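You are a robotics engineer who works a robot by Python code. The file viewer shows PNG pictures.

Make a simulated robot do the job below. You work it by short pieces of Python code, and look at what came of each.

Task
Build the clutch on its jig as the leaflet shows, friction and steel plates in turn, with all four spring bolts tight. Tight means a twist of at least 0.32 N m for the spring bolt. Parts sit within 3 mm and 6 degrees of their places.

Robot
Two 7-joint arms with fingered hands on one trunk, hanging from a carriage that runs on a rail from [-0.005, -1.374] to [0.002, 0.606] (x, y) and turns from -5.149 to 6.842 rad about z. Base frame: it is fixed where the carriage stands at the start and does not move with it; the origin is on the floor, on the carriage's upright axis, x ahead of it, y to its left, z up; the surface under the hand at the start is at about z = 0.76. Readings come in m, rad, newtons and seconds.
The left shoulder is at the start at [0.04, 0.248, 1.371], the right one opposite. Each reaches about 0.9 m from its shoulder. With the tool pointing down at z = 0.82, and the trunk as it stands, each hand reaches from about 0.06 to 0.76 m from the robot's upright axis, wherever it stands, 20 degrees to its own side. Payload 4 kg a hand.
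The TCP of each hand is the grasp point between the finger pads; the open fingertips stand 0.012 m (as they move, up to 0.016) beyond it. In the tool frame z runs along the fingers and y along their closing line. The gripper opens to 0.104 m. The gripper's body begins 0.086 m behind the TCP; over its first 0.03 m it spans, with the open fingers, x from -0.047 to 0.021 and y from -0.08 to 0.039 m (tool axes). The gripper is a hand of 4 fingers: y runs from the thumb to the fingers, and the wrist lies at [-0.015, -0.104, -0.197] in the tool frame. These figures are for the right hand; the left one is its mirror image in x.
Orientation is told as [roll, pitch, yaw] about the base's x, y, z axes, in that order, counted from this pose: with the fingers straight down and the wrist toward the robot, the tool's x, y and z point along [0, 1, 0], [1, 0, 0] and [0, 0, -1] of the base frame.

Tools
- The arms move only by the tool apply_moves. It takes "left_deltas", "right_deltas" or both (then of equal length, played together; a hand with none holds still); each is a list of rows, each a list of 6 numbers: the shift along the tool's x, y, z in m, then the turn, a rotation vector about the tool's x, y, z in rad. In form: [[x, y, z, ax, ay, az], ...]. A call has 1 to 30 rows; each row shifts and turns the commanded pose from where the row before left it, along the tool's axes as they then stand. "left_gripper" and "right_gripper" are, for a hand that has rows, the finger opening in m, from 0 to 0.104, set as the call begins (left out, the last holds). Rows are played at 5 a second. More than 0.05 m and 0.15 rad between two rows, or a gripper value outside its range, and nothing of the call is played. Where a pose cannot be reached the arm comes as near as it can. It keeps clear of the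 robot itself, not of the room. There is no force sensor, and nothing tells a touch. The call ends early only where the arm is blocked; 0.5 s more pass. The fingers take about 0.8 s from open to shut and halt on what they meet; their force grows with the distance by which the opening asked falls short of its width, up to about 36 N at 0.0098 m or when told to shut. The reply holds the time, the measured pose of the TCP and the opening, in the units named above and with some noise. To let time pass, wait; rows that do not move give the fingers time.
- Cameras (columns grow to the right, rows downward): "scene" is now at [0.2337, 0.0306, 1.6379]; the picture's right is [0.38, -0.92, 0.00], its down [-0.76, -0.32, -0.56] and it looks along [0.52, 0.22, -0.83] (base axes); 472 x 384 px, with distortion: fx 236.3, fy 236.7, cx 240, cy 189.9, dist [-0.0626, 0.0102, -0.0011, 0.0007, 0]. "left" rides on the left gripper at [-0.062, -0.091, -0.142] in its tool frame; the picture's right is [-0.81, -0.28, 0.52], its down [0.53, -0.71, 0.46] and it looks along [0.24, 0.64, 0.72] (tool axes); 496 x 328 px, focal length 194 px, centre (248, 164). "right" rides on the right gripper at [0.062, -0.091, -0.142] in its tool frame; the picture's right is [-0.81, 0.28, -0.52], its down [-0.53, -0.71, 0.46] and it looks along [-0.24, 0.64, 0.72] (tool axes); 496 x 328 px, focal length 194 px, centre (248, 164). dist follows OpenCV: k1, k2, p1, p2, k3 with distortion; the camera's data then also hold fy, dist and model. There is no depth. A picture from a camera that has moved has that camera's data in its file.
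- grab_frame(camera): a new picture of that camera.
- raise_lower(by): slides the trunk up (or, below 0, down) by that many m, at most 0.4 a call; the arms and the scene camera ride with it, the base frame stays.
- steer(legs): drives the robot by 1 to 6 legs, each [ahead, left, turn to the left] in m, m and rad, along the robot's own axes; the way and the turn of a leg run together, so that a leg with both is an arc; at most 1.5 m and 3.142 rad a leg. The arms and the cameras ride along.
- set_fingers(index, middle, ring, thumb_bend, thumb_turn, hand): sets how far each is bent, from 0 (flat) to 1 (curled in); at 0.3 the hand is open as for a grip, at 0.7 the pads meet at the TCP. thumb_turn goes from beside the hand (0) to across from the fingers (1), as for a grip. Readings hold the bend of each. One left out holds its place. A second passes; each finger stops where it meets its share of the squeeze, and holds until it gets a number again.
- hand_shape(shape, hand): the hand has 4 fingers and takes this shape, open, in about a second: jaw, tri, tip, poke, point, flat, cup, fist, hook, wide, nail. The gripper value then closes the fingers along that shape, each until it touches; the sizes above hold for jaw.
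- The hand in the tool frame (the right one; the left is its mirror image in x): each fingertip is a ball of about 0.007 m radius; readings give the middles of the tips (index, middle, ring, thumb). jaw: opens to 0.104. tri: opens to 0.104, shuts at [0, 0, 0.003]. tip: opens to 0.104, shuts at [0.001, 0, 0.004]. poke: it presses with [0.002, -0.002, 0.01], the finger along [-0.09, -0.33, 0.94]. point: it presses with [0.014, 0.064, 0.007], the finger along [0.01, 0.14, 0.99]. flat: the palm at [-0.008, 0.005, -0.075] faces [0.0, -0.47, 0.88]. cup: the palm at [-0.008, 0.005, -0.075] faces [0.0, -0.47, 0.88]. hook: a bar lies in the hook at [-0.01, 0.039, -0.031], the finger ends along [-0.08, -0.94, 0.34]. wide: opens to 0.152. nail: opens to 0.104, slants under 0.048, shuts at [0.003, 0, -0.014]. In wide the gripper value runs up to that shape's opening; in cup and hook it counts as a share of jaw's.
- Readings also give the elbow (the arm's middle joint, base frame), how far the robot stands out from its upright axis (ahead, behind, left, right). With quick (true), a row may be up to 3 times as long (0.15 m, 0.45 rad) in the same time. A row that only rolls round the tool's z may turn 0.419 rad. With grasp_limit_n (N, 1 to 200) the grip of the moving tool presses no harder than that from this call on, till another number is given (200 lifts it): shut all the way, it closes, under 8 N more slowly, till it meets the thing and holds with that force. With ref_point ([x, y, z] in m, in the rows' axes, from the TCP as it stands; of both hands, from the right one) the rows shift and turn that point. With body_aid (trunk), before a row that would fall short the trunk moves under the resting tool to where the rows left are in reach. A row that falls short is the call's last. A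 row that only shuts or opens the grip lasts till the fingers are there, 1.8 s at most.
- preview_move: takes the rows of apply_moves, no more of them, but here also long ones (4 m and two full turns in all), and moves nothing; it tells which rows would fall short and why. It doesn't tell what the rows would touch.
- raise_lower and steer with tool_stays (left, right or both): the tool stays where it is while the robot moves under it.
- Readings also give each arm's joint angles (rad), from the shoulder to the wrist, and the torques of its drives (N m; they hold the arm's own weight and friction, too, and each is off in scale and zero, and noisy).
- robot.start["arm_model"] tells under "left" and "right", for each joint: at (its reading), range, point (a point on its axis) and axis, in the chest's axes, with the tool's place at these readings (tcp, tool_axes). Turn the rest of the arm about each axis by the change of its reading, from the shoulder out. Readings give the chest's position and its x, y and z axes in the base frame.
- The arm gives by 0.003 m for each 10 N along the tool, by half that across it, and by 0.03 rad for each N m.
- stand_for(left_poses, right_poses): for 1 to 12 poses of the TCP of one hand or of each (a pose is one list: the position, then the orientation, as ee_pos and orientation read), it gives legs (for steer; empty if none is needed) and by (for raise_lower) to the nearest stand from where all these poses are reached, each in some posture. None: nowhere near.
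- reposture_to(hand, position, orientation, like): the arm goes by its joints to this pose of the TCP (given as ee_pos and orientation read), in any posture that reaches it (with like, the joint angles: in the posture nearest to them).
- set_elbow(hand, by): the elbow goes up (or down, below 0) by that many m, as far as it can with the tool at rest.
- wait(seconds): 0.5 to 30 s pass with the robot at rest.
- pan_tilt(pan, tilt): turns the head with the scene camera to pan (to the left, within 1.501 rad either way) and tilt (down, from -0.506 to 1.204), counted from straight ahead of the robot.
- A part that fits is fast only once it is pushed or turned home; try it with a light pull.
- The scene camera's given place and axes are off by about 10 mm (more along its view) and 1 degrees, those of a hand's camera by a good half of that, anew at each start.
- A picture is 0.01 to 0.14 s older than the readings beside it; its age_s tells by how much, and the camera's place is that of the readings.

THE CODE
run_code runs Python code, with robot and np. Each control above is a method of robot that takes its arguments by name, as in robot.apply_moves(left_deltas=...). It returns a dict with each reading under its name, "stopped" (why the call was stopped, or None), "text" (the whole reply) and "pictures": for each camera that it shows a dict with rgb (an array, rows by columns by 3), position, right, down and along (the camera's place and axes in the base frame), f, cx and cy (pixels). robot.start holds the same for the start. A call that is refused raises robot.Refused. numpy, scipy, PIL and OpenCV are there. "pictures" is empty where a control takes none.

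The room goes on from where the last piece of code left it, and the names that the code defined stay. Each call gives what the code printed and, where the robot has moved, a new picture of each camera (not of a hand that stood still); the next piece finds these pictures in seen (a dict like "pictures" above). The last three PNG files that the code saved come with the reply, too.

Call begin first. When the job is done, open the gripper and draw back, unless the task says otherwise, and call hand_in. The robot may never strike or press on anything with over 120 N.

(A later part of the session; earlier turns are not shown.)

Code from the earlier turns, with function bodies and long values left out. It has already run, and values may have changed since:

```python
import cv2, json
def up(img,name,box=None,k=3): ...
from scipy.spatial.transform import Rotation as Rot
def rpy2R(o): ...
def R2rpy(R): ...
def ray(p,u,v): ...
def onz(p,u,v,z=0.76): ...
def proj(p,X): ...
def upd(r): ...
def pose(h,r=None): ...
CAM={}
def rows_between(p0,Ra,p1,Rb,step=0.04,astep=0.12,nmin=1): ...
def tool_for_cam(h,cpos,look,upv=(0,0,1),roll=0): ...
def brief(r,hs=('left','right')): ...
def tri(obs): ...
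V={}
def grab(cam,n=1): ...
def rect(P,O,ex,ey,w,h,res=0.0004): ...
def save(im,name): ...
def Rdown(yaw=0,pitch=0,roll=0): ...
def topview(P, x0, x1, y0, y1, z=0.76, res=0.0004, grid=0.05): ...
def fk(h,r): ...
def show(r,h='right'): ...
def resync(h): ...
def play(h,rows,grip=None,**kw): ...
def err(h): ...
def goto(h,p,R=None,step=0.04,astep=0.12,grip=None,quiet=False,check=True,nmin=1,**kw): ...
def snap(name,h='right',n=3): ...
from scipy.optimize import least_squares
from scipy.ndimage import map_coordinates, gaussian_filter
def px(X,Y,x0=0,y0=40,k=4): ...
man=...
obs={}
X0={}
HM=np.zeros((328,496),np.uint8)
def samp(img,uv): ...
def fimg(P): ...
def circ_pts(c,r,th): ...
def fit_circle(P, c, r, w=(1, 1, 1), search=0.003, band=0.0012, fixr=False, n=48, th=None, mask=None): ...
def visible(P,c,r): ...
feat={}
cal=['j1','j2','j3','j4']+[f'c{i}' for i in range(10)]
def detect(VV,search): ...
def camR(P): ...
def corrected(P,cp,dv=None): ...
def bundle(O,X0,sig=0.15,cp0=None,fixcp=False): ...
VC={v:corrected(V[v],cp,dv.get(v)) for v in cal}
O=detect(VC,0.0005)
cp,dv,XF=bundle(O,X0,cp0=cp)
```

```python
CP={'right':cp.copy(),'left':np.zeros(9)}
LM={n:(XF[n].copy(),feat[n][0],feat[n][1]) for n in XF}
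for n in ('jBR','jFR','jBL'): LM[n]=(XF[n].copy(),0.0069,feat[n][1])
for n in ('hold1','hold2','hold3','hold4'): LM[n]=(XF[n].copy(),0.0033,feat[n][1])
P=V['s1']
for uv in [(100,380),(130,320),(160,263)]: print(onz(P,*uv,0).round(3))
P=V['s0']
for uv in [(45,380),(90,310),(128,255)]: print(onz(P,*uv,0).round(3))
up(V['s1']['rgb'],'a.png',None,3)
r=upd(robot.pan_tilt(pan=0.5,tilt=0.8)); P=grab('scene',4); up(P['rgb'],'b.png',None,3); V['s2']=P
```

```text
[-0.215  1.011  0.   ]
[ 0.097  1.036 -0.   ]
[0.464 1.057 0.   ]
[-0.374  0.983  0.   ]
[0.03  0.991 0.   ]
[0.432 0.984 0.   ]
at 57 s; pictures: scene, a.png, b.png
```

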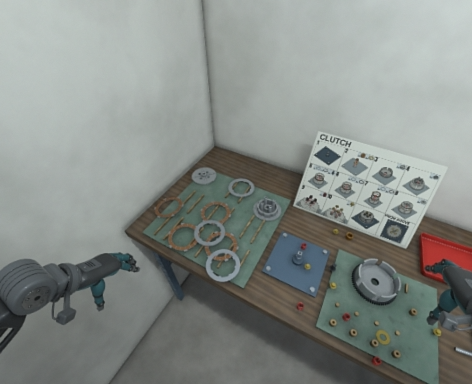

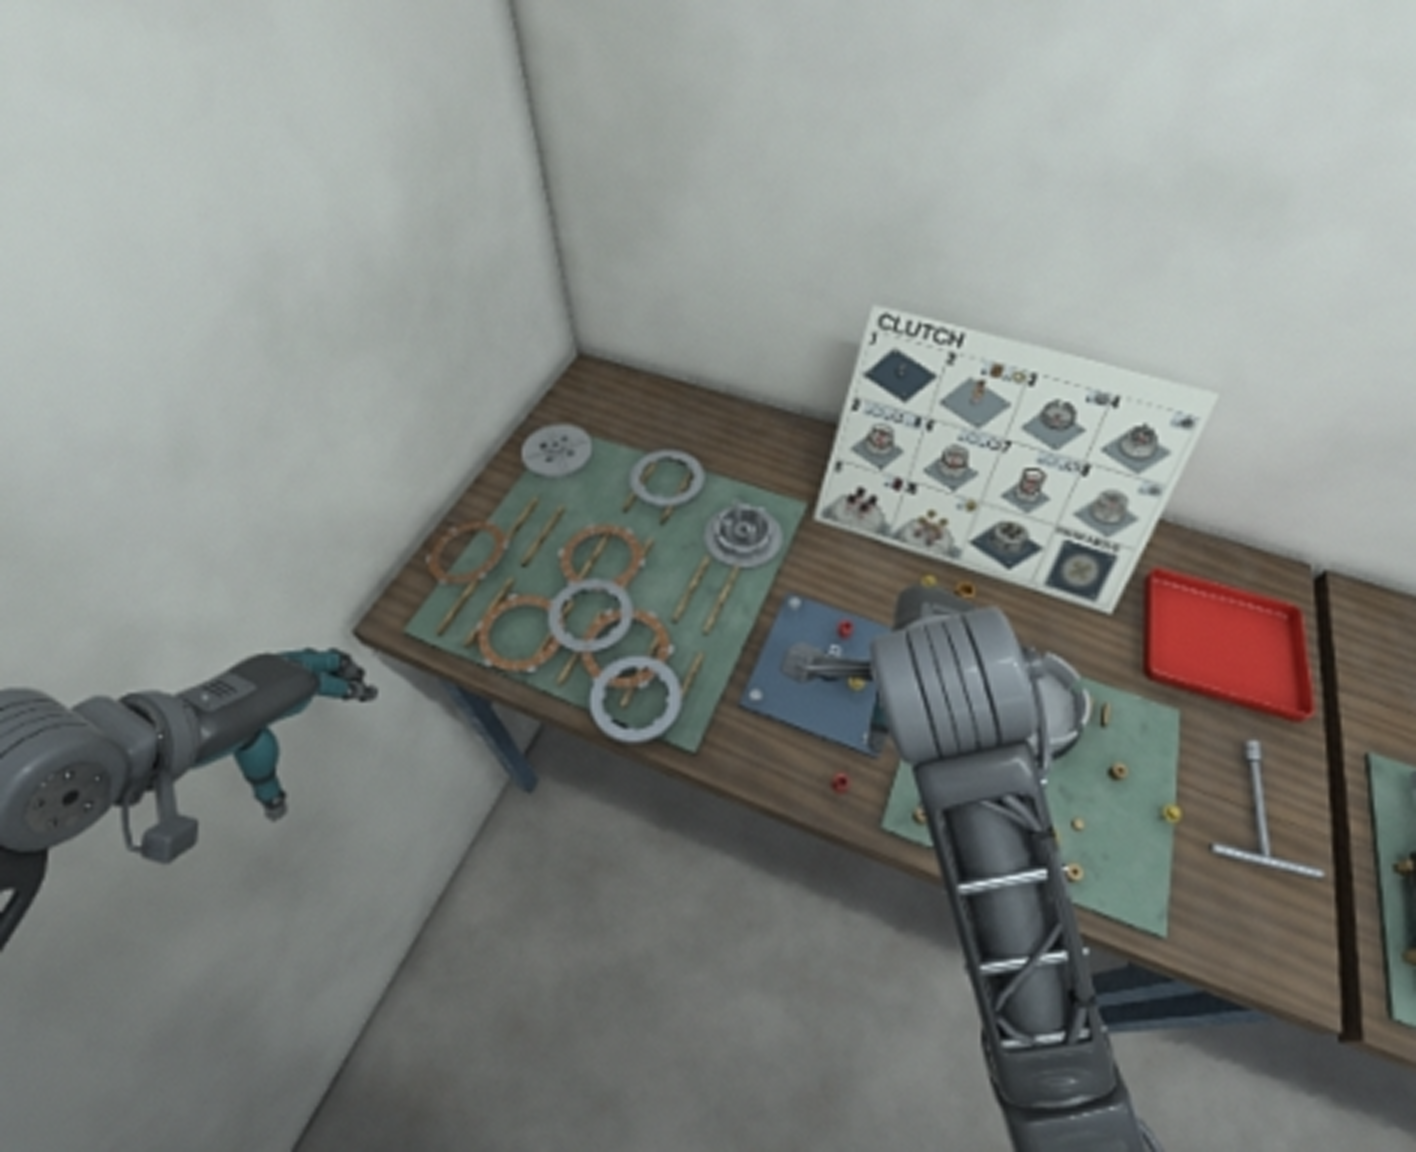

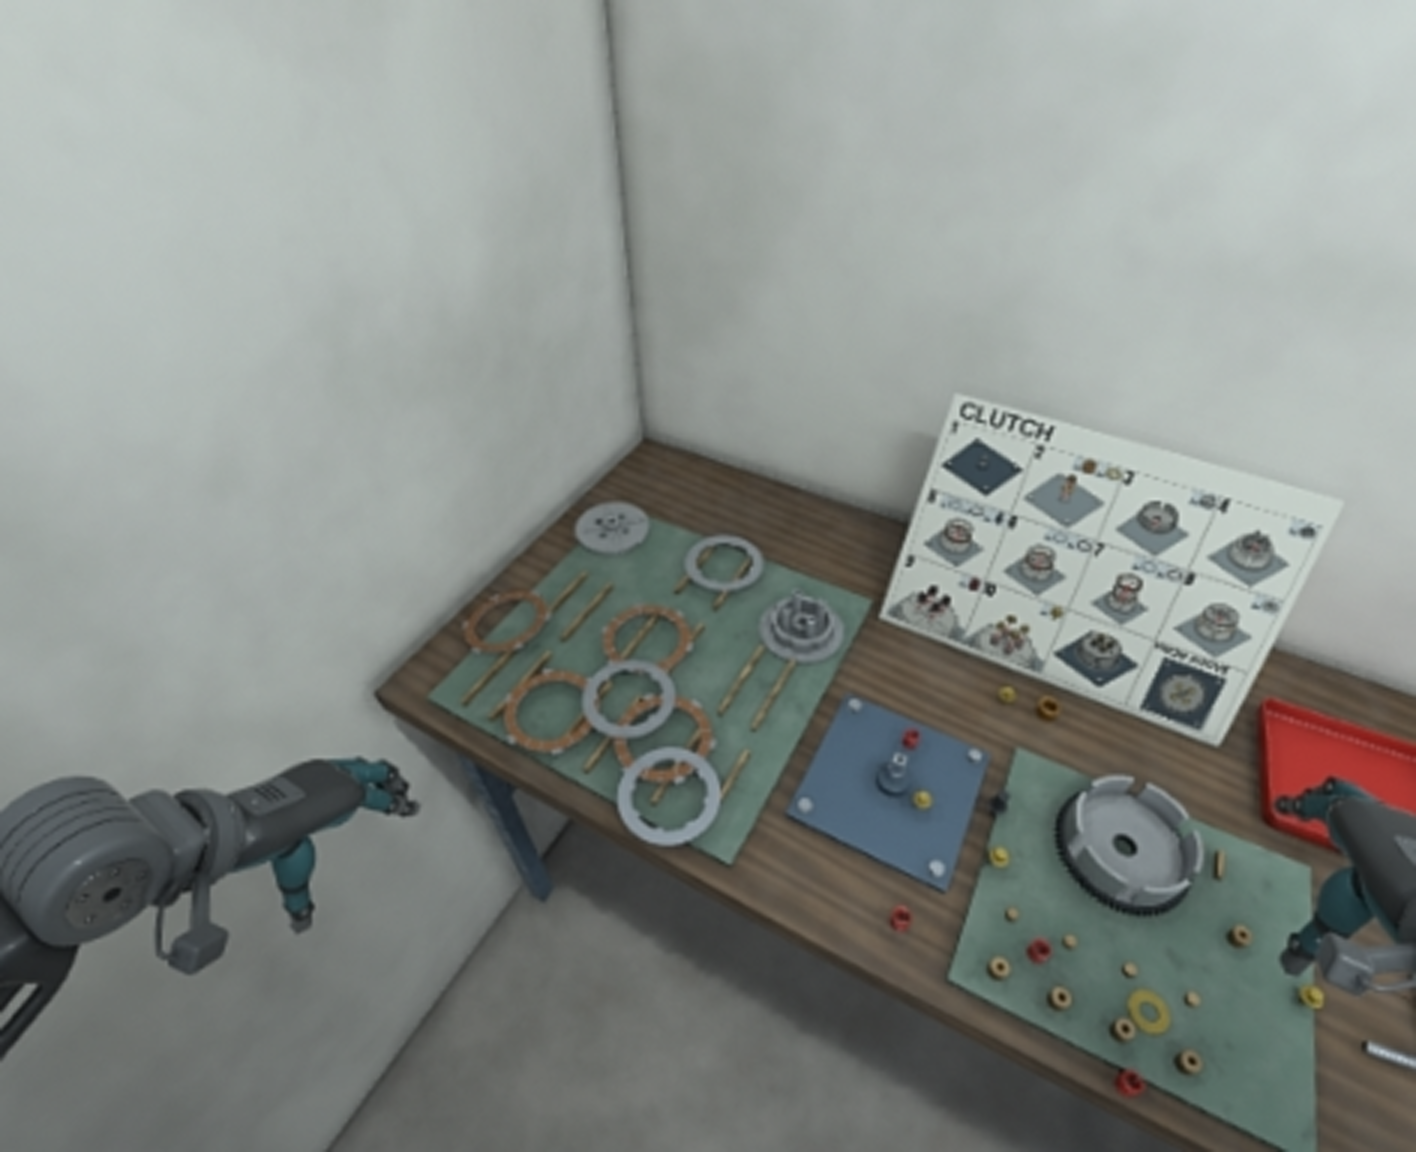

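```python
goto('right',[0.55,-0.02,0.97],Rdown(0.0))
goto('left',[0.40,0.72,0.94],Rdown(0.0))
views=[([0.62,0.52,0.91],Rdown(0.0)),([0.60,0.50,0.91],Rdown(0.6)),([0.62,0.42,0.91],Rdown(0.0,0,-0.3)),([0.58,0.36,0.90],Rdown(0.3,-0.3,0)),([0.58,0.30,0.90],Rdown(0.7,0.25,0)),([0.64,0.32,0.90],Rdown(-0.5,0,0)),
([0.68,0.36,0.90],Rdown(-0.9,0.0,0)),([0.64,0.36,0.91],Rdown(-0.3,0.2,0.25)),([0.70,0.52,0.92],Rdown(-0.7,-0.2,0)),([0.66,0.56,0.92],Rdown(-0.2,0.2,-0.2))]
for i,(p,R) in enumerate(views):
    try:
        r=goto('left',p,R); upd(robot.wait(seconds=0.5)); snap(f'l{i+2}','left'); print(r['left_elbow'])
    except RuntimeError as e: print(i,e)
calL=[f'l{i+2}' for i in range(10) if f'l{i+2}' in V]
def sheet(ims,name,nc=3):
    ims=list(ims)
    while len(ims)%nc: ims.append(ims[0]*0)
    save(np.vstack([np.hstack(ims[i:i+nc]) for i in range(0,len(ims),nc)]),name)
sheet([V[n]['rgb'] for n in calL],'a.png')
```

```text
t=58.4 right [0.5505, -0.0203, 0.9692] [-0.001, 0.005, -0.004] gap 0.1037 err mm [ 0.5 -0.3 -0.8] mrad [-1.  5. -4.]
t=59.7 left [0.398, 0.7212, 0.9384] [0.002, 0.004, 0.003] gap 0.1037 err mm [-2.   1.2 -1.6] mrad [2. 4. 3.]
t=61.8 left [0.6206, 0.5194, 0.9109] [0.002, 0.004, 0.001] gap 0.1037 err mm [ 0.6 -0.6  0.9] mrad [2. 4. 1.]
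[0.2535, 0.7345, 0.981]
t=63.8 left [0.5987, 0.501, 0.9114] [-0.001, -0.001, 0.602] gap 0.1037 err mm [-1.3  1.   1.4] mrad [-0. -1.  2.]
[0.266, 0.6747, 0.9673]
t=66.0 left [0.6194, 0.42, 0.91] [-0.303, -0.003, 0.0] gap 0.1037 err mm [-0.6  0.  -0. ] mrad [-3. -3. -0.]
[0.255, 0.6887, 0.961]
t=68.0 left [0.5802, 0.3602, 0.9008] [-0.004, -0.299, 0.301] gap 0.1037 err mm [0.2 0.2 0.8] mrad [-4. -0. -0.]
[0.2576, 0.619, 0.951]
t=70.4 left [0.5797, 0.299, 0.8997] [-0.001, 0.248, 0.7] gap 0.1037 err mm [-0.3 -1.  -0.3] mrad [ 1. -2.  0.]
[0.3077, 0.5321, 1.0174]
t=73.6 left [0.6401, 0.3197, 0.9003] [-0.002, -0.001, -0.501] gap 0.1037 err mm [ 0.1 -0.3  0.3] mrad [-2.  0. -1.]
[0.3207, 0.6415, 1.0337]
t=75.4 left [0.679, 0.359, 0.8994] [-0.004, -0.007, -0.903] gap 0.1037 err mm [-1.  -1.  -0.6] mrad [-8. -1. -3.]
[0.3322, 0.645, 1.0518]
t=77.8 left [0.6407, 0.3594, 0.9102] [0.252, 0.196, -0.301] gap 0.1037 err mm [ 0.7 -0.6  0.2] mrad [ 1. -4. -1.]
[0.3431, 0.6118, 1.0704]
t=79.9 left [0.6999, 0.5215, 0.9189] [-0.003, -0.207, -0.699] gap 0.1037 err mm [-0.1  1.5 -1.1] mrad [-7. -3.  0.]
[0.2804, 0.7637, 1.0407]
t=82.0 left [0.6598, 0.5608, 0.9192] [-0.205, 0.2, -0.203] gap 0.1037 err mm [-0.2  0.8 -0.8] mrad [-5.  1. -2.]
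[0.2897, 0.765, 1.0625]
at 83 s; pictures: scene, right, left, a.png
```

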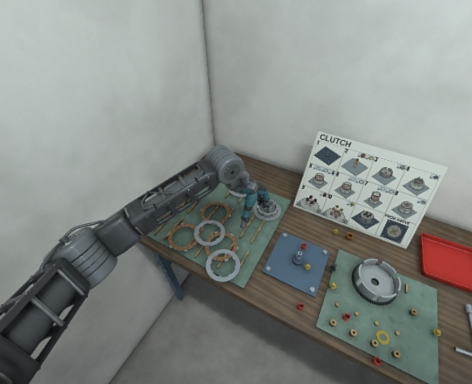

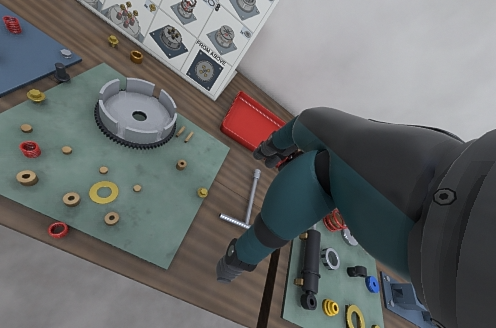

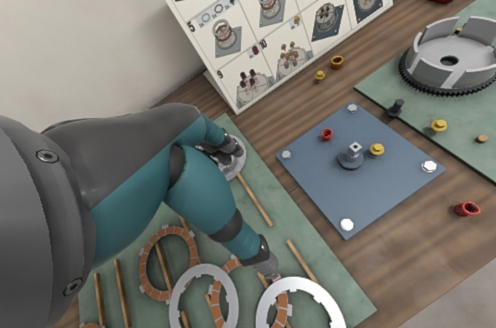

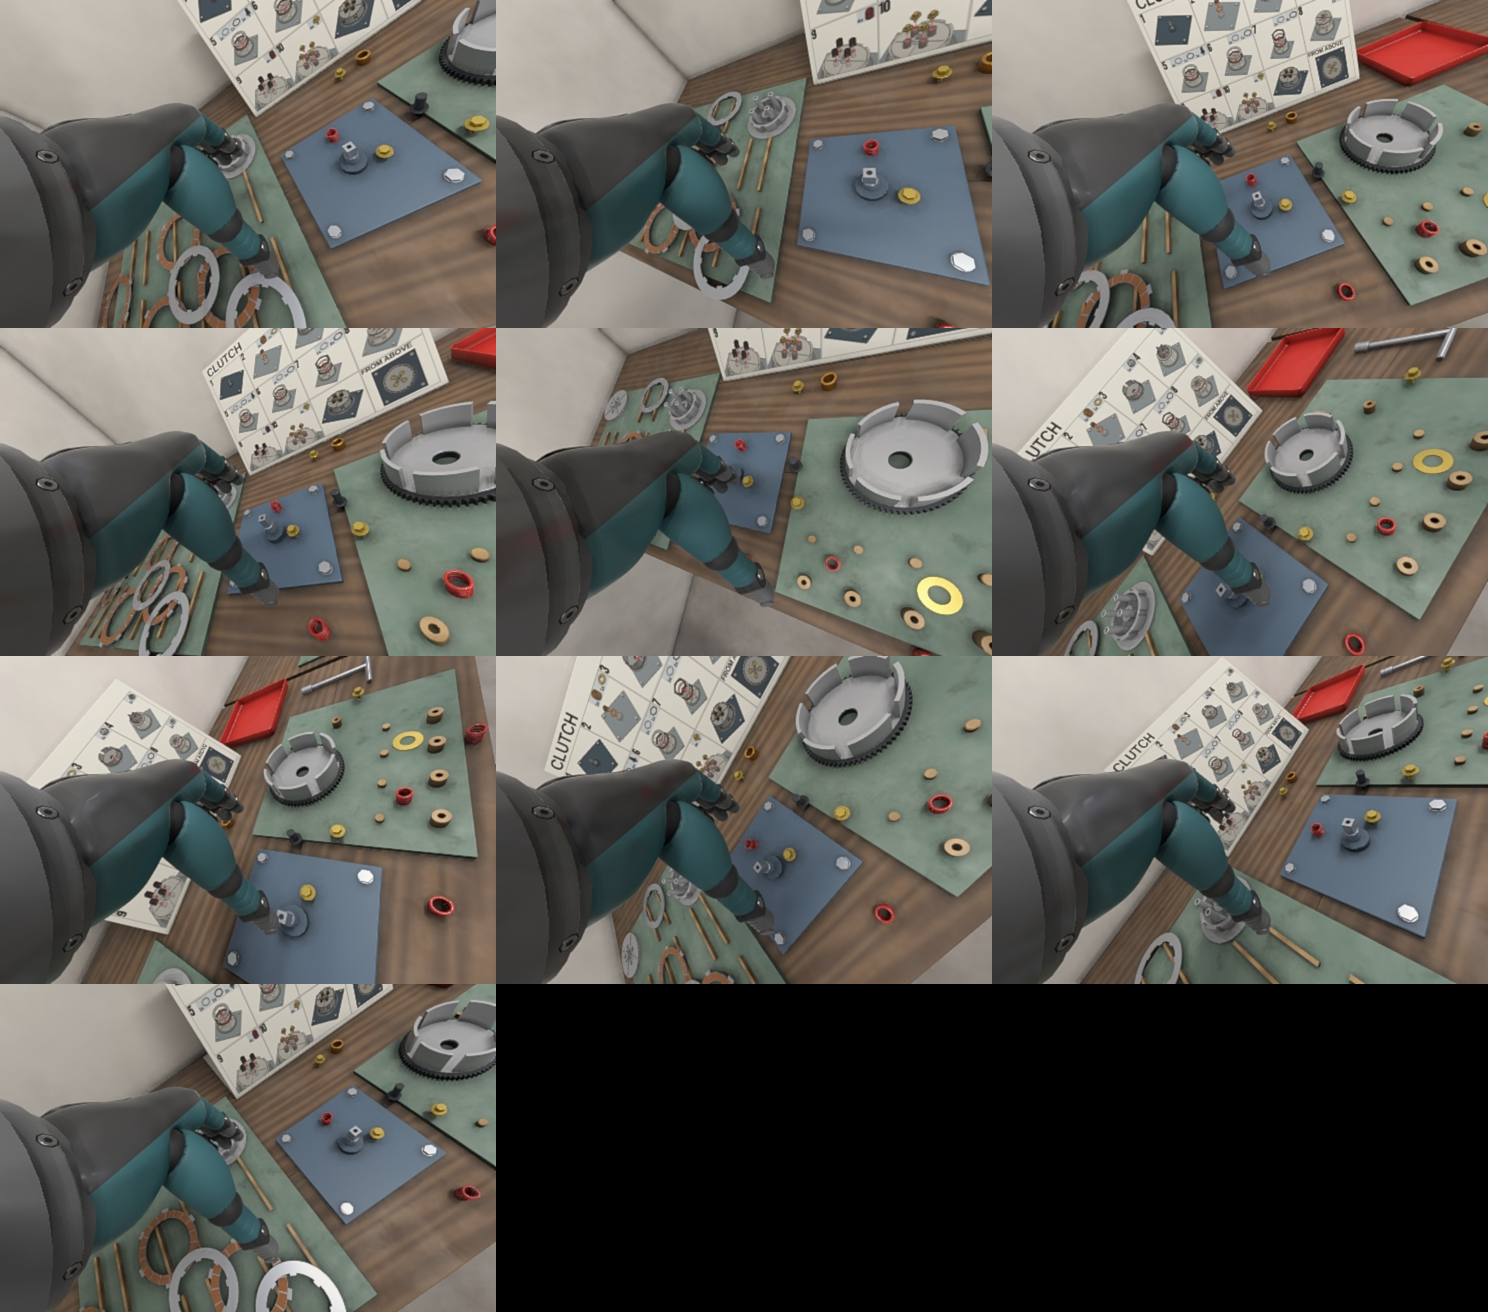

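```python
HML=np.zeros((328,496),np.uint8)
cv2.fillPoly(HML,[np.array([(0,110),(50,122),(150,100),(195,99),(205,115),(230,130),(246,155),(235,168),(220,168),(240,205),(270,235),(284,275),(270,283),(240,268),(205,240),(165,205),(100,262),(70,328),(0,328)])],1)
HMS={'right':HM,'left':HML}
def visible(P,c,r):
    uv=proj(P,circ_pts(c,r,np.linspace(0,6.28,12)))
    if (np.array(c)-P['position'])@P['along']<0.02: return False
    if uv[:,0].min()<2 or uv[:,1].min()<2 or uv[:,0].max()>493 or uv[:,1].max()>325: return False
    return not HMS[P.get('hand','right')][uv[:,1].astype(int),uv[:,0].astype(int)].any()
LM['jFL']=(LM['jBL'][0]+LM['jFR'][0]-LM['jBR'][0],0.0069,(1,0.5,0))
LM['washer']=(LM['washer'][0],0.0176,(1,0.5,-1)); LM['shaft']=(LM['shaft'][0],0.003,(-1,-1,-1)); LM['bhole']=(LM['bhole'][0],0.012,(-1,-1,-1))
for n in ('peg1','peg2','peg3','peg4'): LM[n]=(LM[n][0],0.005,(1,0,-0.3))
def detLM(P,search,names=None):
    o=[]
    for n,(X,r_,w) in LM.items():
        if names is not None and n not in names: continue
        if not visible(P,X,r_+0.003): continue
        f=fit_circle(P,X,r_,w,search=search)
        if f and f['frac']>0.7 and f['rms']<0.45 and abs(f['r']-r_)<0.0005 and f['g']>1.5: o.append((n,f['uv']))
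    return o
def bundle2(O,cp0,sig=0.15):
    vs=sorted({o[0] for o in O})
    byv={v:(np.array([LM[o[1]][0] for o in O if o[0]==v]),np.array([o[2] for o in O if o[0]==v])) for v in vs}
    x0=np.concatenate([cp0,np.zeros(6*len(vs))])
    def res(x):
        cp=x[:9];dv=x[9:].reshape(-1,6)
        out=[cp[:3]/0.006,cp[3:6]/0.012,[cp[6]/0.5],(cp[7:]+0.5)/0.5,(dv[:,:3]/0.0006).ravel(),(dv[:,3:]/0.001).ravel()]
        for i,v in enumerate(vs):
            X,uv=byv[v]; e=(proj(corrected(V[v],cp,dv[i]),X)-uv).ravel()/sig
            out.append(np.sign(e)*np.sqrt(8*(np.sqrt(1+e*e/4)-1)))
        return np.concatenate(out)
    so=least_squares(res,x0,x_scale='jac'); x=so.x; cov=np.linalg.inv(so.jac.T@so.jac)
    np.set_printoptions(suppress=True,linewidth=160)
    print(len(O),'rms',np.sqrt(np.mean(so.fun[9+6*len(vs):]**2))*sig,'cp',x[:9].round(4),'sd',np.sqrt(np.diag(cov))[:9].round(4))
    dv=x[9:].reshape(-1,6); print('view err sd',dv.std(0).round(4),dv.mean(0).round(4))
    return x[:9],dict(zip(vs,dv))
OL=[(v,n,uv) for v in calL for n,uv in detLM(V[v],0.008)]
cpl,dvl=bundle2(OL,np.zeros(9))
for it in range(2):
    OL=[(v,n,uv) for v in calL for n,uv in detLM(corrected(V[v],cpl,dvl.get(v)),0.002)]
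    cpl,dvl=bundle2(OL,cpl)
for v in dvl: print(v,(dvl[v]*1000).round(1),len([o for o in OL if o[0]==v]))
CP['left']=cpl
```

```text
79 rms 0.12992227642744883 cp [ 0.0001  0.0038 -0.0019 -0.004   0.0008 -0.0079 -0.1885 -0.4612 -0.4151] sd [0.0003 0.0003 0.0005 0.001  0.001  0.0005 0.2633 0.2263 0.2016]
view err sd [0.0005 0.0008 0.0007 0.0006 0.0004 0.0011] [-0.0004  0.0001  0.      0.0001 -0.0001  0.    ]
78 rms 0.1264826912353022 cp [ 0.0001  0.0038 -0.0021 -0.0035  0.0004 -0.0079 -0.0623 -0.533  -0.5239] sd [0.0003 0.0003 0.0005 0.001  0.001  0.0005 0.27   0.2292 0.2036]
view err sd [0.0005 0.0008 0.0007 0.0006 0.0004 0.001 ] [-0.0004  0.0001  0.      0.0001 -0.0001  0.    ]
77 rms 0.12542339026662366 cp [ 0.0001  0.0038 -0.0021 -0.0037  0.0008 -0.008  -0.0646 -0.4874 -0.4954] sd [0.0003 0.0003 0.0005 0.001  0.001  0.0005 0.2705 0.2307 0.2055]
view err sd [0.0005 0.0008 0.0007 0.0006 0.0003 0.0009] [-0.0004  0.0001  0.      0.0001 -0.0001  0.    ]
l10 [-0.9 -1.1 -0.3  1.2 -0.5 -0.3] 6
l11 [ 0.1 -0.2 -0.5  0.5 -0.3 -1.7] 5
l2 [-0.1  0.4  0.1  0.1 -0.4  0.7] 5
l3 [-1.   1.9 -0.4  0.4 -0.1  0.4] 5
l4 [-0.4 -0.5  1.3 -1.2 -0.2 -1.1] 9
l5 [ 0.   0.3  1.2  0.3 -0.6  0.5] 6
l6 [-0.1  0.5 -0.6  0.1 -0.   0.9] 10
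l7 [-1.  -0.5 -0.6 -0.3  0.4 -0.6] 12
l8 [ 0.6 -0.3  0.3 -0.   0.2  0.4] 11
l9 [-1.   0.  -0.2 -0.5  0.4  1.2] 8
at 83 s; pictures: none, as the robot has not moved
```

```python
def C(name):
    P=V[name] if isinstance(name,str) else name
    return corrected(P,CP[P.get('hand','right')],P.get('dv'))
views=[([0.62,0.70,0.92],Rdown(0.4)),([0.58,0.80,0.92],Rdown(0.5)),([0.70,0.80,0.92],Rdown(0.7)),([0.76,0.70,0.92],Rdown(0.6))]
for i,(p,R) in enumerate(views):
    try:
        r=goto('left',p,R); upd(robot.wait(seconds=0.5)); snap(f'm{i}','left',4); print(r['left_elbow'],r['stands out'])
        if r['left_elbow'][1]>0.88: break
    except RuntimeError as e: print(i,e)
ms=[f'm{i}' for i in range(4) if f'm{i}' in V]
sheet([cv2.resize(V[n]['rgb'][:,200:],None,fx=2.4,fy=2.4,interpolation=cv2.INTER_CUBIC) for n in ms],'a.png',2)
```

```text
t=84.2 left [0.6193, 0.6995, 0.9201] [-0.004, 0.001, 0.395] gap 0.1037 err mm [-0.7 -0.5  0.1] mrad [-4. -1. -5.]
[0.2133, 0.8485, 1.0683] [0.689, 0.094, 0.576, 0.63]
t=85.8 left [0.5791, 0.7995, 0.9227] [-0.003, -0.001, 0.5] gap 0.1037 err mm [-0.9 -0.5  2.7] mrad [-2. -2. -0.]
[0.1541, 0.8954, 1.1018] [0.645, 0.094, 0.618, 0.63]
at 86 s; pictures: scene, left, a.png
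```

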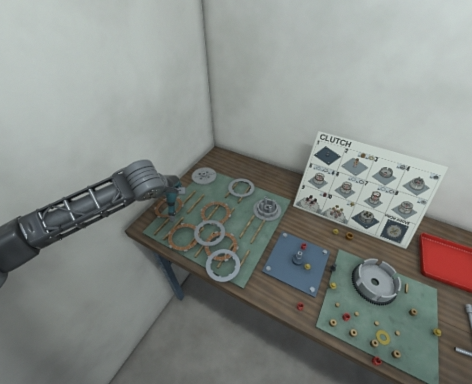

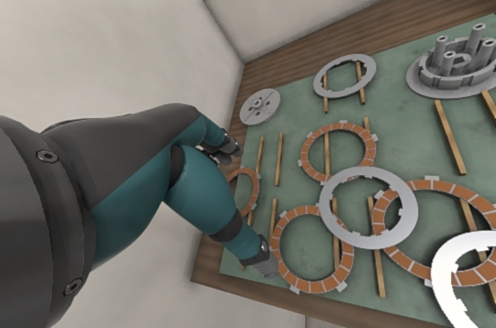

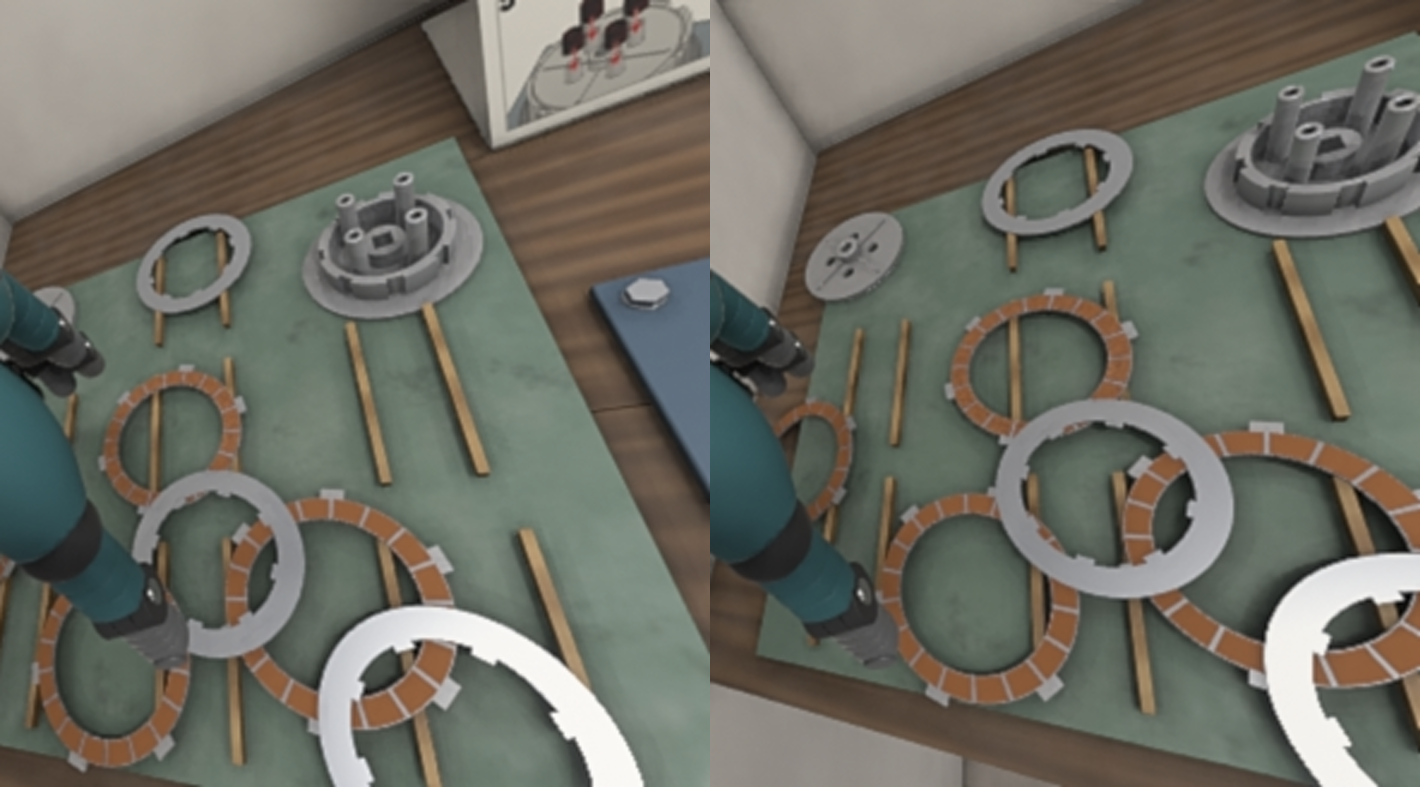

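```python
r=goto('left',[0.62,0.70,0.92],Rdown(0.4)); print(r['left_elbow'],r['stands out'],r['left_joint angles'])
r=upd(robot.set_elbow(hand='left',by=-0.1)); print(r['left_elbow'],r['stands out'],r['left_joint angles'],r['stopped'],err('left'))
save(np.hstack([topview(C(n),0.45,0.95,0.5,1.0,0.778,0.0007) for n in ('m0','m1')]),'a.png')
```

```text
t=87.4 left [0.6181, 0.6975, 0.9199] [-0.004, 0.0, 0.398] gap 0.1037 err mm [-1.9 -2.5 -0.1] mrad [-4. -2. -2.]
[0.2116, 0.8481, 1.0705] [0.687, 0.094, 0.578, 0.63] [0.871, 0.937, -0.855, 1.73, 0.654, -1.389, 1.014]
[0.2097, 0.7733, 0.973] [0.687, 0.094, 0.498, 0.631] [0.553, 0.586, -0.302, 1.73, 0.325, -1.567, 0.672] None (array([-3.5, -3.5,  0.2]), array([-5.77232564,  0.82474669, -2.9924915 ]))
at 89 s; pictures: scene, left, a.png
```

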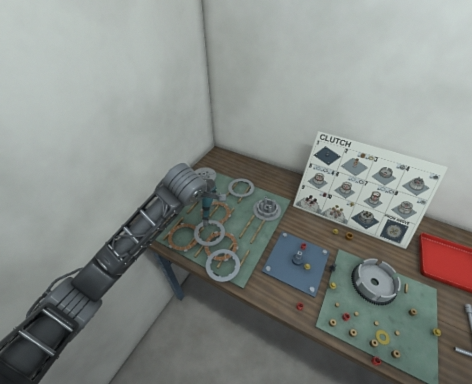

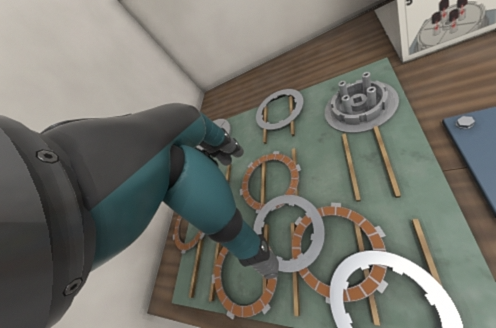

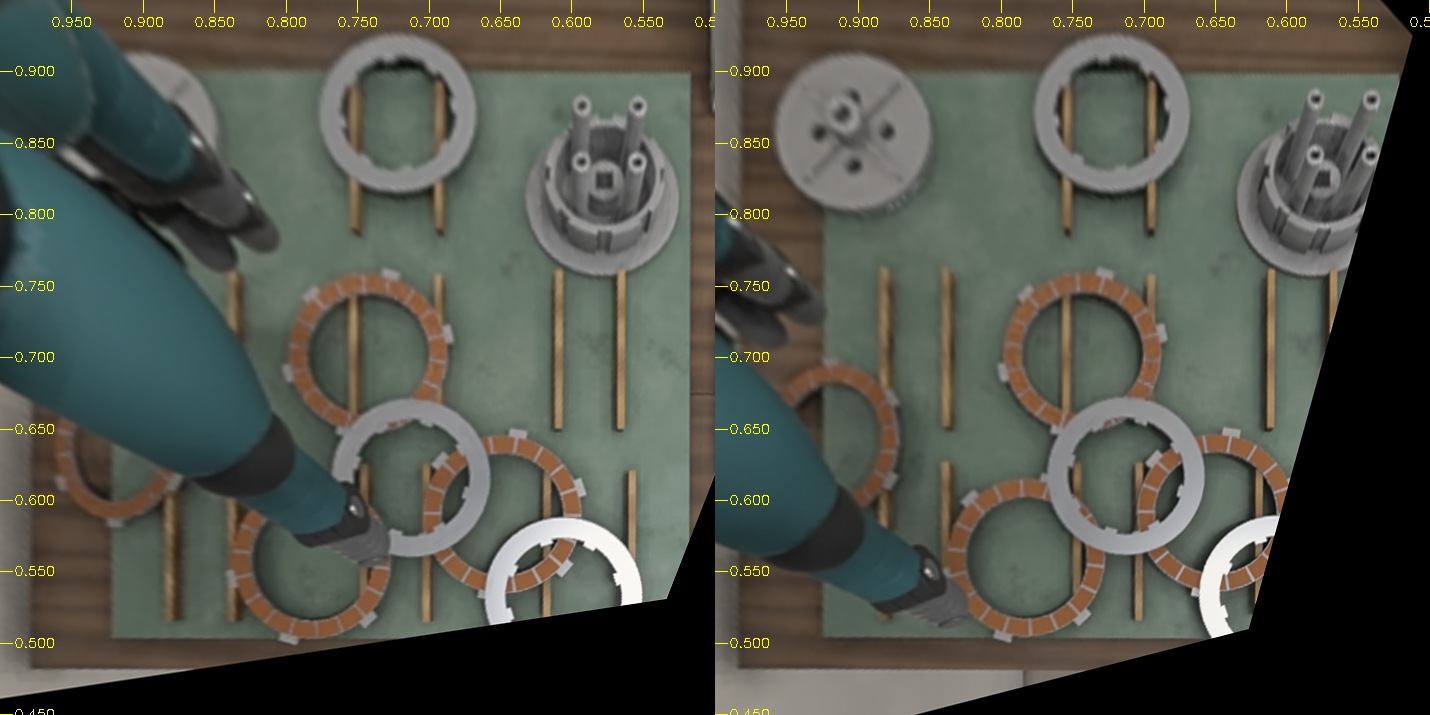

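```python
for v in dv: V[v]['dv']=dv[v]
for v in dvl: V[v]['dv']=dvl[v]
def frame_n(n):
    n=np.array(n,float);n/=np.linalg.norm(n); a=np.array([1,0,0.])-n*n[0]; a/=np.linalg.norm(a); return a,np.cross(n,a),n
def cpts(c,r,th,n=(0,0,1)):
    a,b,n=frame_n(n); return np.array(c)+np.outer(r*np.cos(th),a)+np.outer(r*np.sin(th),b)
def edges(P,c,r,w,band,th,n=(0,0,1),usemask=True):
    I=fimg(P); rs=np.linspace(-band,band,max(15,int(band*2/0.0001)+1))
    pts=np.stack([cpts(c,r+x,th,n) for x in rs],1); uv=proj(P,pts.reshape(-1,3))
    S=samp(I,uv).reshape(len(th),len(rs),3); uv=uv.reshape(len(th),len(rs),2)
    G=-(S[:,2:]-S[:,:-2])
    gr=np.linalg.norm(G,axis=2) if w is None else G@np.array(w,float)
    k=gr.argmax(1); gm=gr.max(1); i=np.arange(len(th))
    ok=(k>0)&(k<gr.shape[1]-1)&(gm>0.25*np.median(gm))&(gm>0)
    kk=np.clip(k,1,gr.shape[1]-2); den=gr[i,kk-1]-2*gr[i,kk]+gr[i,kk+1]
    off=np.where(den<0,0.5*(gr[i,kk-1]-gr[i,kk+1])/np.where(den<0,den,1),0)
    e=uv[i,kk+1]+off[:,None]*(uv[i,kk+2]-uv[i,kk])/2
    ok&=(e[:,0]>2)&(e[:,0]<P['rgb'].shape[1]-3)&(e[:,1]>2)&(e[:,1]<P['rgb'].shape[0]-3)
    if usemask and 'hand' in P:
        ei=np.clip(e,0,[495,327]).astype(int); ok&=HMS[P['hand']][ei[:,1],ei[:,0]]==0
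    return e[ok],ok
def rays(P,uv):
    d=np.array(P['along'])+np.outer((uv[:,0]-P['cx'])/P['f'],P['right'])+np.outer((uv[:,1]-P['cy'])/P.get('fy',P['f']),P['down'])
    return d
def mfit(Ps,c,r,w=None,band=0.0015,tilt=False,fixr=False,fixz=False,n=(0,0,1),th=None,its=3,usemask=True,verbose=True,name=''):
    if th is None: th=np.linspace(0,2*np.pi,72,endpoint=False)
    x=np.array([*c,r,n[0]/n[2],n[1]/n[2]],float); free=[0,1]+([] if fixz else [2])+([] if fixr else [3])+([4,5] if tilt else [])
    for it in range(its):
        E=[(P,edges(P,x[:3],x[3],w,band if it==0 else max(0.0008,band/2**it),th(P) if callable(th) else th,(x[4],x[5],1),usemask)[0]) for P in Ps]
        E=[(P['position'],rays(P,e)) for P,e in E if len(e)>3]
        def res(y):
            z=x.copy();z[free]=y; nn=np.array([z[4],z[5],1]); out=[]
            for o,d in E:
                X=o+d*(((z[:3]-o)@nn)/(d@nn))[:,None]; out.append((np.linalg.norm(X-z[:3],axis=1)-z[3])*1000)
            return np.concatenate(out)
        so=least_squares(res,x[free],loss='cauchy',f_scale=0.2,x_scale=0.001); x[free]=so.x
    inl=np.abs(so.fun)<0.4
    if verbose: print(name,'c',x[:3].round(4),'r',round(x[3],4),'tilt',x[4:].round(3),'views',len(E),'pts',len(inl),'inl',inl.mean().round(2),'rms',np.sqrt(np.mean(so.fun[inl]**2)).round(2))
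    return x
ALL=[C(v) for v in cal+calL]
def vis(c,r,Ps=None): return [P for P in (Ps or ALL) if visible(P,np.array(c),r+0.002)]
def crop(P,c,half,k=8,circles=(),pts=(),size=None):
    uv=proj(P,np.array(c))[0]; d=(np.array(c)-P['position'])@P['along']; hp=half*P['f']/d
    size=size or 400; k=size/(2*hp)
    M=np.array([[k,0,size/2-k*uv[0]],[0,k,size/2-k*uv[1]]])
    im=cv2.warpAffine(P['rgb'],M,(size,size),flags=cv2.INTER_CUBIC)
    for cc in circles:
        q=proj(P,cpts(cc[0],cc[1],np.linspace(0,2*np.pi,40,endpoint=False),cc[2] if len(cc)>2 else (0,0,1)))@M[:,:2].T+M[:,2]
        for a in q: cv2.circle(im,(int(round(a[0])),int(round(a[1]))),1,(0,255,255),-1)
    for X in pts:
        a=(proj(P,X)@M[:,:2].T+M[:,2])[0]; cv2.circle(im,(int(round(a[0])),int(round(a[1]))),2,(255,0,255),-1)
    return im
def rview(P,c,half,size=400,circles=(),pts=(),level=False):
    # virtual camera looking at c, upright
    c=np.array(c,float); o=P['position']; a=c-o; d=np.linalg.norm(a); a=a/d
    r_=np.cross(a,[0,0,1.]); r_/=np.linalg.norm(r_); dn=np.cross(a,r_)
    g=(np.arange(size)-size/2+0.5)*2*half/size; X,Y=np.meshgrid(g,g)
    uv=proj(P,c+X.reshape(-1,1)*r_+Y.reshape(-1,1)*dn).astype(np.float32).reshape(size,size,2)
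    im=cv2.remap(P['rgb'],uv[...,0],uv[...,1],cv2.INTER_CUBIC)
    Q=dict(position=o,right=r_,down=dn,along=a,f=d*size/(2*half),cx=size/2-0.5,cy=size/2-0.5)
    for cc in circles:
        for q in proj(Q,cpts(cc[0],cc[1],np.linspace(0,2*np.pi,40,endpoint=False),cc[2] if len(cc)>2 else (0,0,1))): cv2.circle(im,(int(round(q[0])),int(round(q[1]))),1,(0,255,255),-1)
    for X in pts:
        q=proj(Q,X)[0]; cv2.circle(im,(int(round(q[0])),int(round(q[1]))),2,(255,0,255),-1)
    return im
for n,vs in dict(bolt1=('j1','j2','c4','l3'),bolt2=('j1','j3','c2','c7'),bolt3=('j2','c1','c3','c4'),pusher=('j3','c2','j2','c7'),sprC=('j2','c3','c4','c5'),bush=('c1','c2','c3','j3')).items():
    X0[n],e=tri([(corrected(o[0],CP['right'],o[0].get('dv')),o[1],o[2]) for o in obs[n]]); print(n,X0[n].round(4),e)
rowsim=[]
for n,vs in dict(bolt1=('j1','j2','c4','c5'),bolt3=('j2','c1','c3','c4'),pusher=('j3','j4','j2','c7'),sprC=('j2','c3','c4','c5')).items():
    rowsim+=[rview(C(v),X0[n]-[0,0,0.008],0.025,330) for v in vs]
sheet(rowsim,'a.png',4)
```

```text
bolt1 [0.6531 0.3678 0.7898] [[-0.0, -0.1], [-0.0, 0.1]]
bolt2 [0.6285 0.2802 0.7903] [[0.1, -0.3], [0.1, 0.1], [-0.0, 0.2], [-0.1, 0.1]]
bolt3 [0.8368 0.3186 0.7804] [[0.5, -0.4], [-0.2, 0.8], [-0.1, 0.0]]
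pusher [0.6867 0.2945 0.7987] [[-0.2, 0.5], [0.2, -0.2], [0.1, -0.1], [0.0, -0.1]]
sprC [0.7189 0.4015 0.7886] [[-0.2, -0.3], [-0.1, 0.3]]
bush [0.8426 0.2698 0.7761] [[0.0, 0.4], [0.3, -0.4], [0.2, 0.3], [-0.2, -0.2]]
at 89 s; pictures: a.png
```

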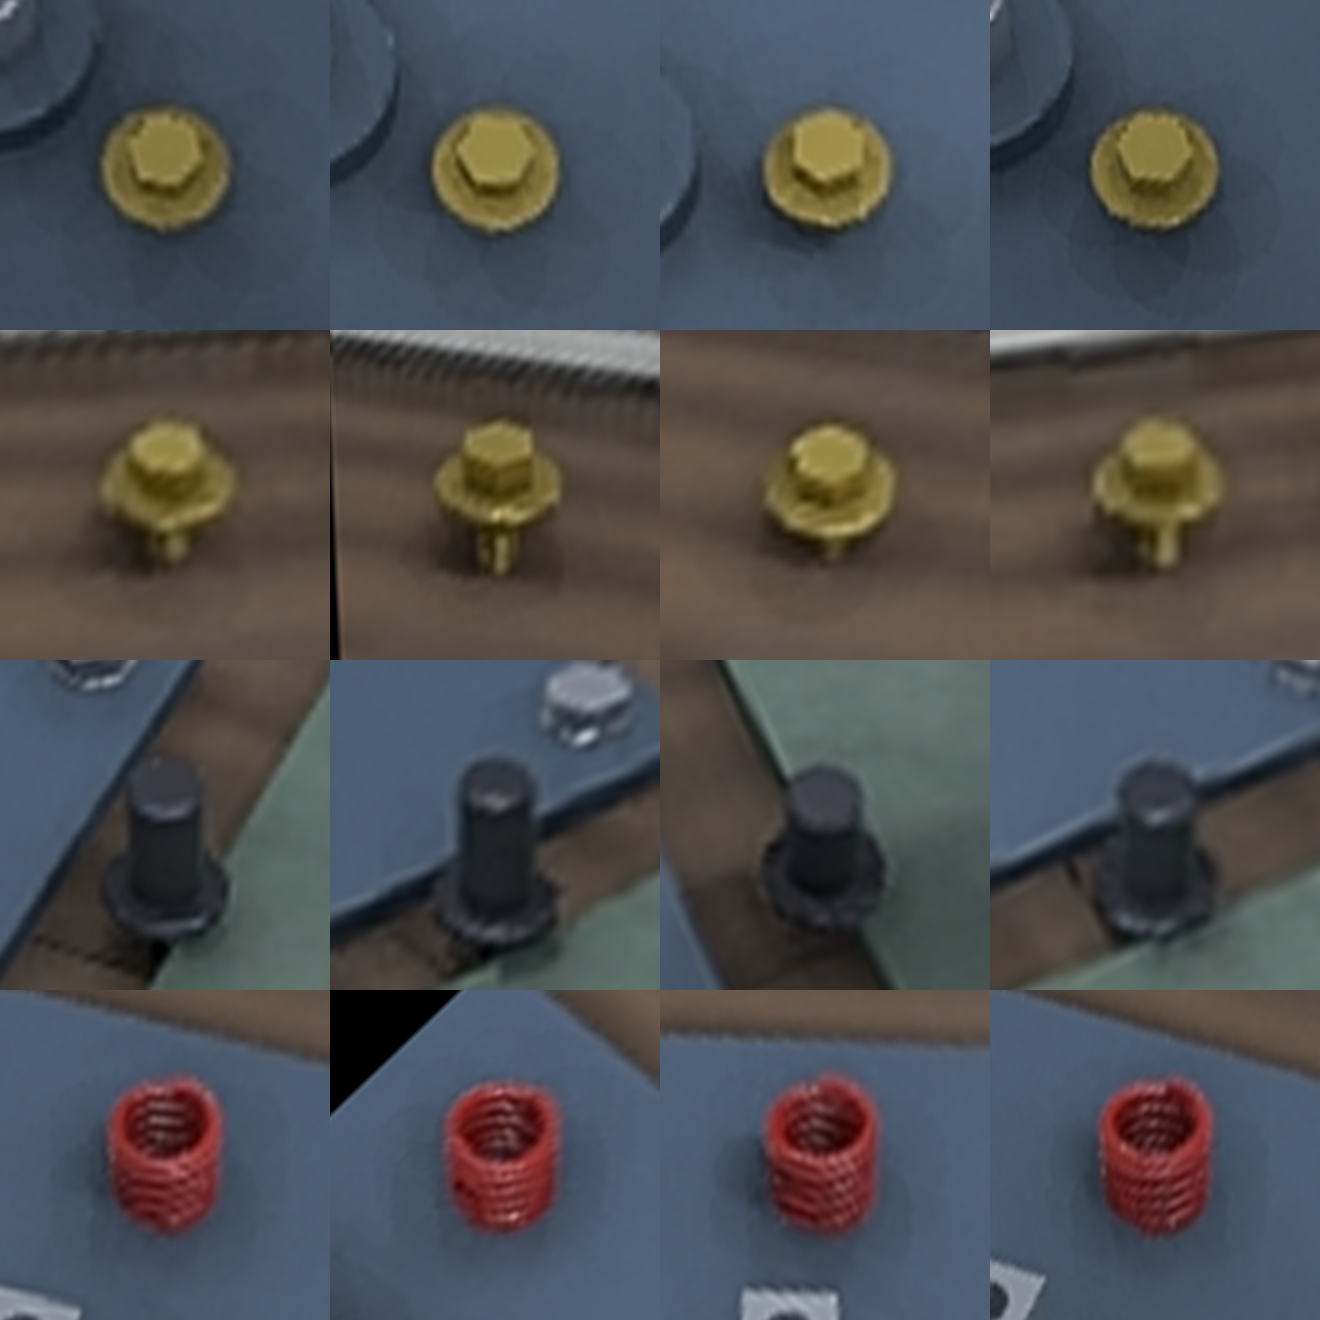

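```python
RV=[C(v) for v in cal]
Y=(1,0.6,-1.4)
OBJ={}
X0['bolt4']=onz(C('j4'),*px(931,732),0.785)
for n in ('bolt1','bolt2','bolt3','bolt4'):
    c=X0[n]-[0,0,0.006 if n!='bolt4' else 0]; OBJ[n]=mfit(vis(c,0.012),c,0.0097,Y,name=n,band=0.002)
X0['sprD']=onz(C('j2'),*px(446,1112),0.78)
X0['sprA']=tri([(C('j3'),*px(459,670)),(C('j4'),*px(236,317))])[0]
X0['sprB']=tri([(C('j3'),*px(748,986)),(C('j4'),*px(183,751))])[0]
for n in ('sprA','sprB','sprC','sprD'):
    # top outer edge, far half
    c=X0[n].copy()
    def far(P,c=c): 
        a=np.arctan2(c[1]-P['position'][1],c[0]-P['position'][0]); return a+np.linspace(-1.5,1.5,30)
    def near(P,c=c): 
        a=np.arctan2(c[1]-P['position'][1],c[0]-P['position'][0]); return a+np.pi+np.linspace(-1.5,1.5,30)
    OBJ[n]=mfit(vis(c,0.012),c,0.0083,(1,-1,-0.3),name=n+' top',th=far,band=0.002)
    mfit(vis(c,0.012),c-[0,0,0.017],0.0083,(1,-1,-0.3),name=n+' bottom',th=near,band=0.002)
def side(c,s,h=1.5,n=30):
    return lambda P: np.arctan2(c[1]-P['position'][1],c[0]-P['position'][0])+(0 if s=='far' else np.pi)+np.linspace(-h,h,n)
c=X0['bush']; OBJ['bush']=mfit(vis(c,0.012),c,0.0115,(1,0.3,-1.3),name='bush top',th=side(c,'far'),band=0.002)
mfit(vis(c,0.012),c,0.0085,(-1,-0.5,0),name='bush hole',band=0.002)
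mfit(vis(c,0.012),c-[0,0,0.012],0.0115,(1,-0.3,-1.3),name='bush bottom',th=side(c,'near'),band=0.002)
c=LM['washer'][0]; OBJ['washer']=mfit(vis(c,0.02),c,0.0176,Y,name='washer');mfit(vis(c,0.02),c,0.0085,-np.array(Y),name='washer hole')
c=X0['pusher']; OBJ['pusher']=mfit(vis(c,0.012),c,0.0058,(-1,-1,-1),name='pusher top',th=side(c,'far'))
mfit(vis(c,0.012),c-[0,0,0.024],0.0095,(-1,-1,-1),name='pusher flange',th=side(c,'near',2.0),band=0.002)
SH=LM['shaft'][0]
sheet([rview(C(v),SH-[0,0,0.022],0.035,440) for v in ('c0','c7','c8','j2','l3','c4')],'a.png')
```

```text
bolt1 c [0.6522 0.3675 0.7825] r 0.0096 tilt [0. 0.] views 19 pts 1214 inl 0.89 rms 0.18
bolt2 c [0.6284 0.2802 0.7825] r 0.0094 tilt [0. 0.] views 21 pts 1390 inl 0.9 rms 0.18
bolt3 c [0.8367 0.318  0.7745] r 0.0096 tilt [0. 0.] views 21 pts 960 inl 0.74 rms 0.22
bolt4 c [ 0.6286 -0.0065  0.7832] r 0.0094 tilt [0. 0.] views 3 pts 138 inl 0.92 rms 0.13
sprA top c [0.5585 0.2244 0.7855] r 0.0085 tilt [0. 0.] views 16 pts 455 inl 0.87 rms 0.18
sprA bottom c [0.5585 0.2243 0.769 ] r 0.0081 tilt [0. 0.] views 16 pts 457 inl 0.91 rms 0.15
sprB top c [0.49   0.1303 0.7762] r 0.009 tilt [0. 0.] views 5 pts 111 inl 0.8 rms 0.2
sprB bottom c [0.4897 0.1301 0.7592] r 0.0078 tilt [0. 0.] views 5 pts 124 inl 0.82 rms 0.2
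sprC top c [0.7208 0.4019 0.7857] r 0.0081 tilt [0. 0.] views 18 pts 457 inl 0.78 rms 0.21
sprC bottom c [0.7203 0.4014 0.7682] r 0.0074 tilt [0. 0.] views 18 pts 475 inl 0.77 rms 0.21
sprD top c [0.5298 0.3475 0.7782] r 0.0086 tilt [0. 0.] views 9 pts 244 inl 0.84 rms 0.19
sprD bottom c [0.5297 0.3476 0.7613] r 0.0081 tilt [0. 0.] views 9 pts 247 inl 0.87 rms 0.19
bush top c [0.8435 0.2687 0.776 ] r 0.0119 tilt [0. 0.] views 18 pts 476 inl 0.77 rms 0.21
bush hole c [0.8436 0.2688 0.775 ] r 0.0082 tilt [0. 0.] views 18 pts 956 inl 0.74 rms 0.22
bush bottom c [0.8437 0.2688 0.7597] r 0.0115 tilt [0. 0.] views 18 pts 465 inl 0.86 rms 0.2
washer c [0.5552 0.1218 0.7687] r 0.0177 tilt [0. 0.] views 8 pts 576 inl 0.99 rms 0.15
washer hole c [0.5553 0.1217 0.7687] r 0.009 tilt [0. 0.] views 8 pts 576 inl 0.98 rms 0.17
pusher top c [0.687  0.2945 0.7981] r 0.006 tilt [0. 0.] views 21 pts 486 inl 0.85 rms 0.21
pusher flange c [0.687  0.2947 0.7738] r 0.0101 tilt [0. 0.] views 21 pts 401 inl 0.8 rms 0.2
at 89 s; pictures: a.png
```

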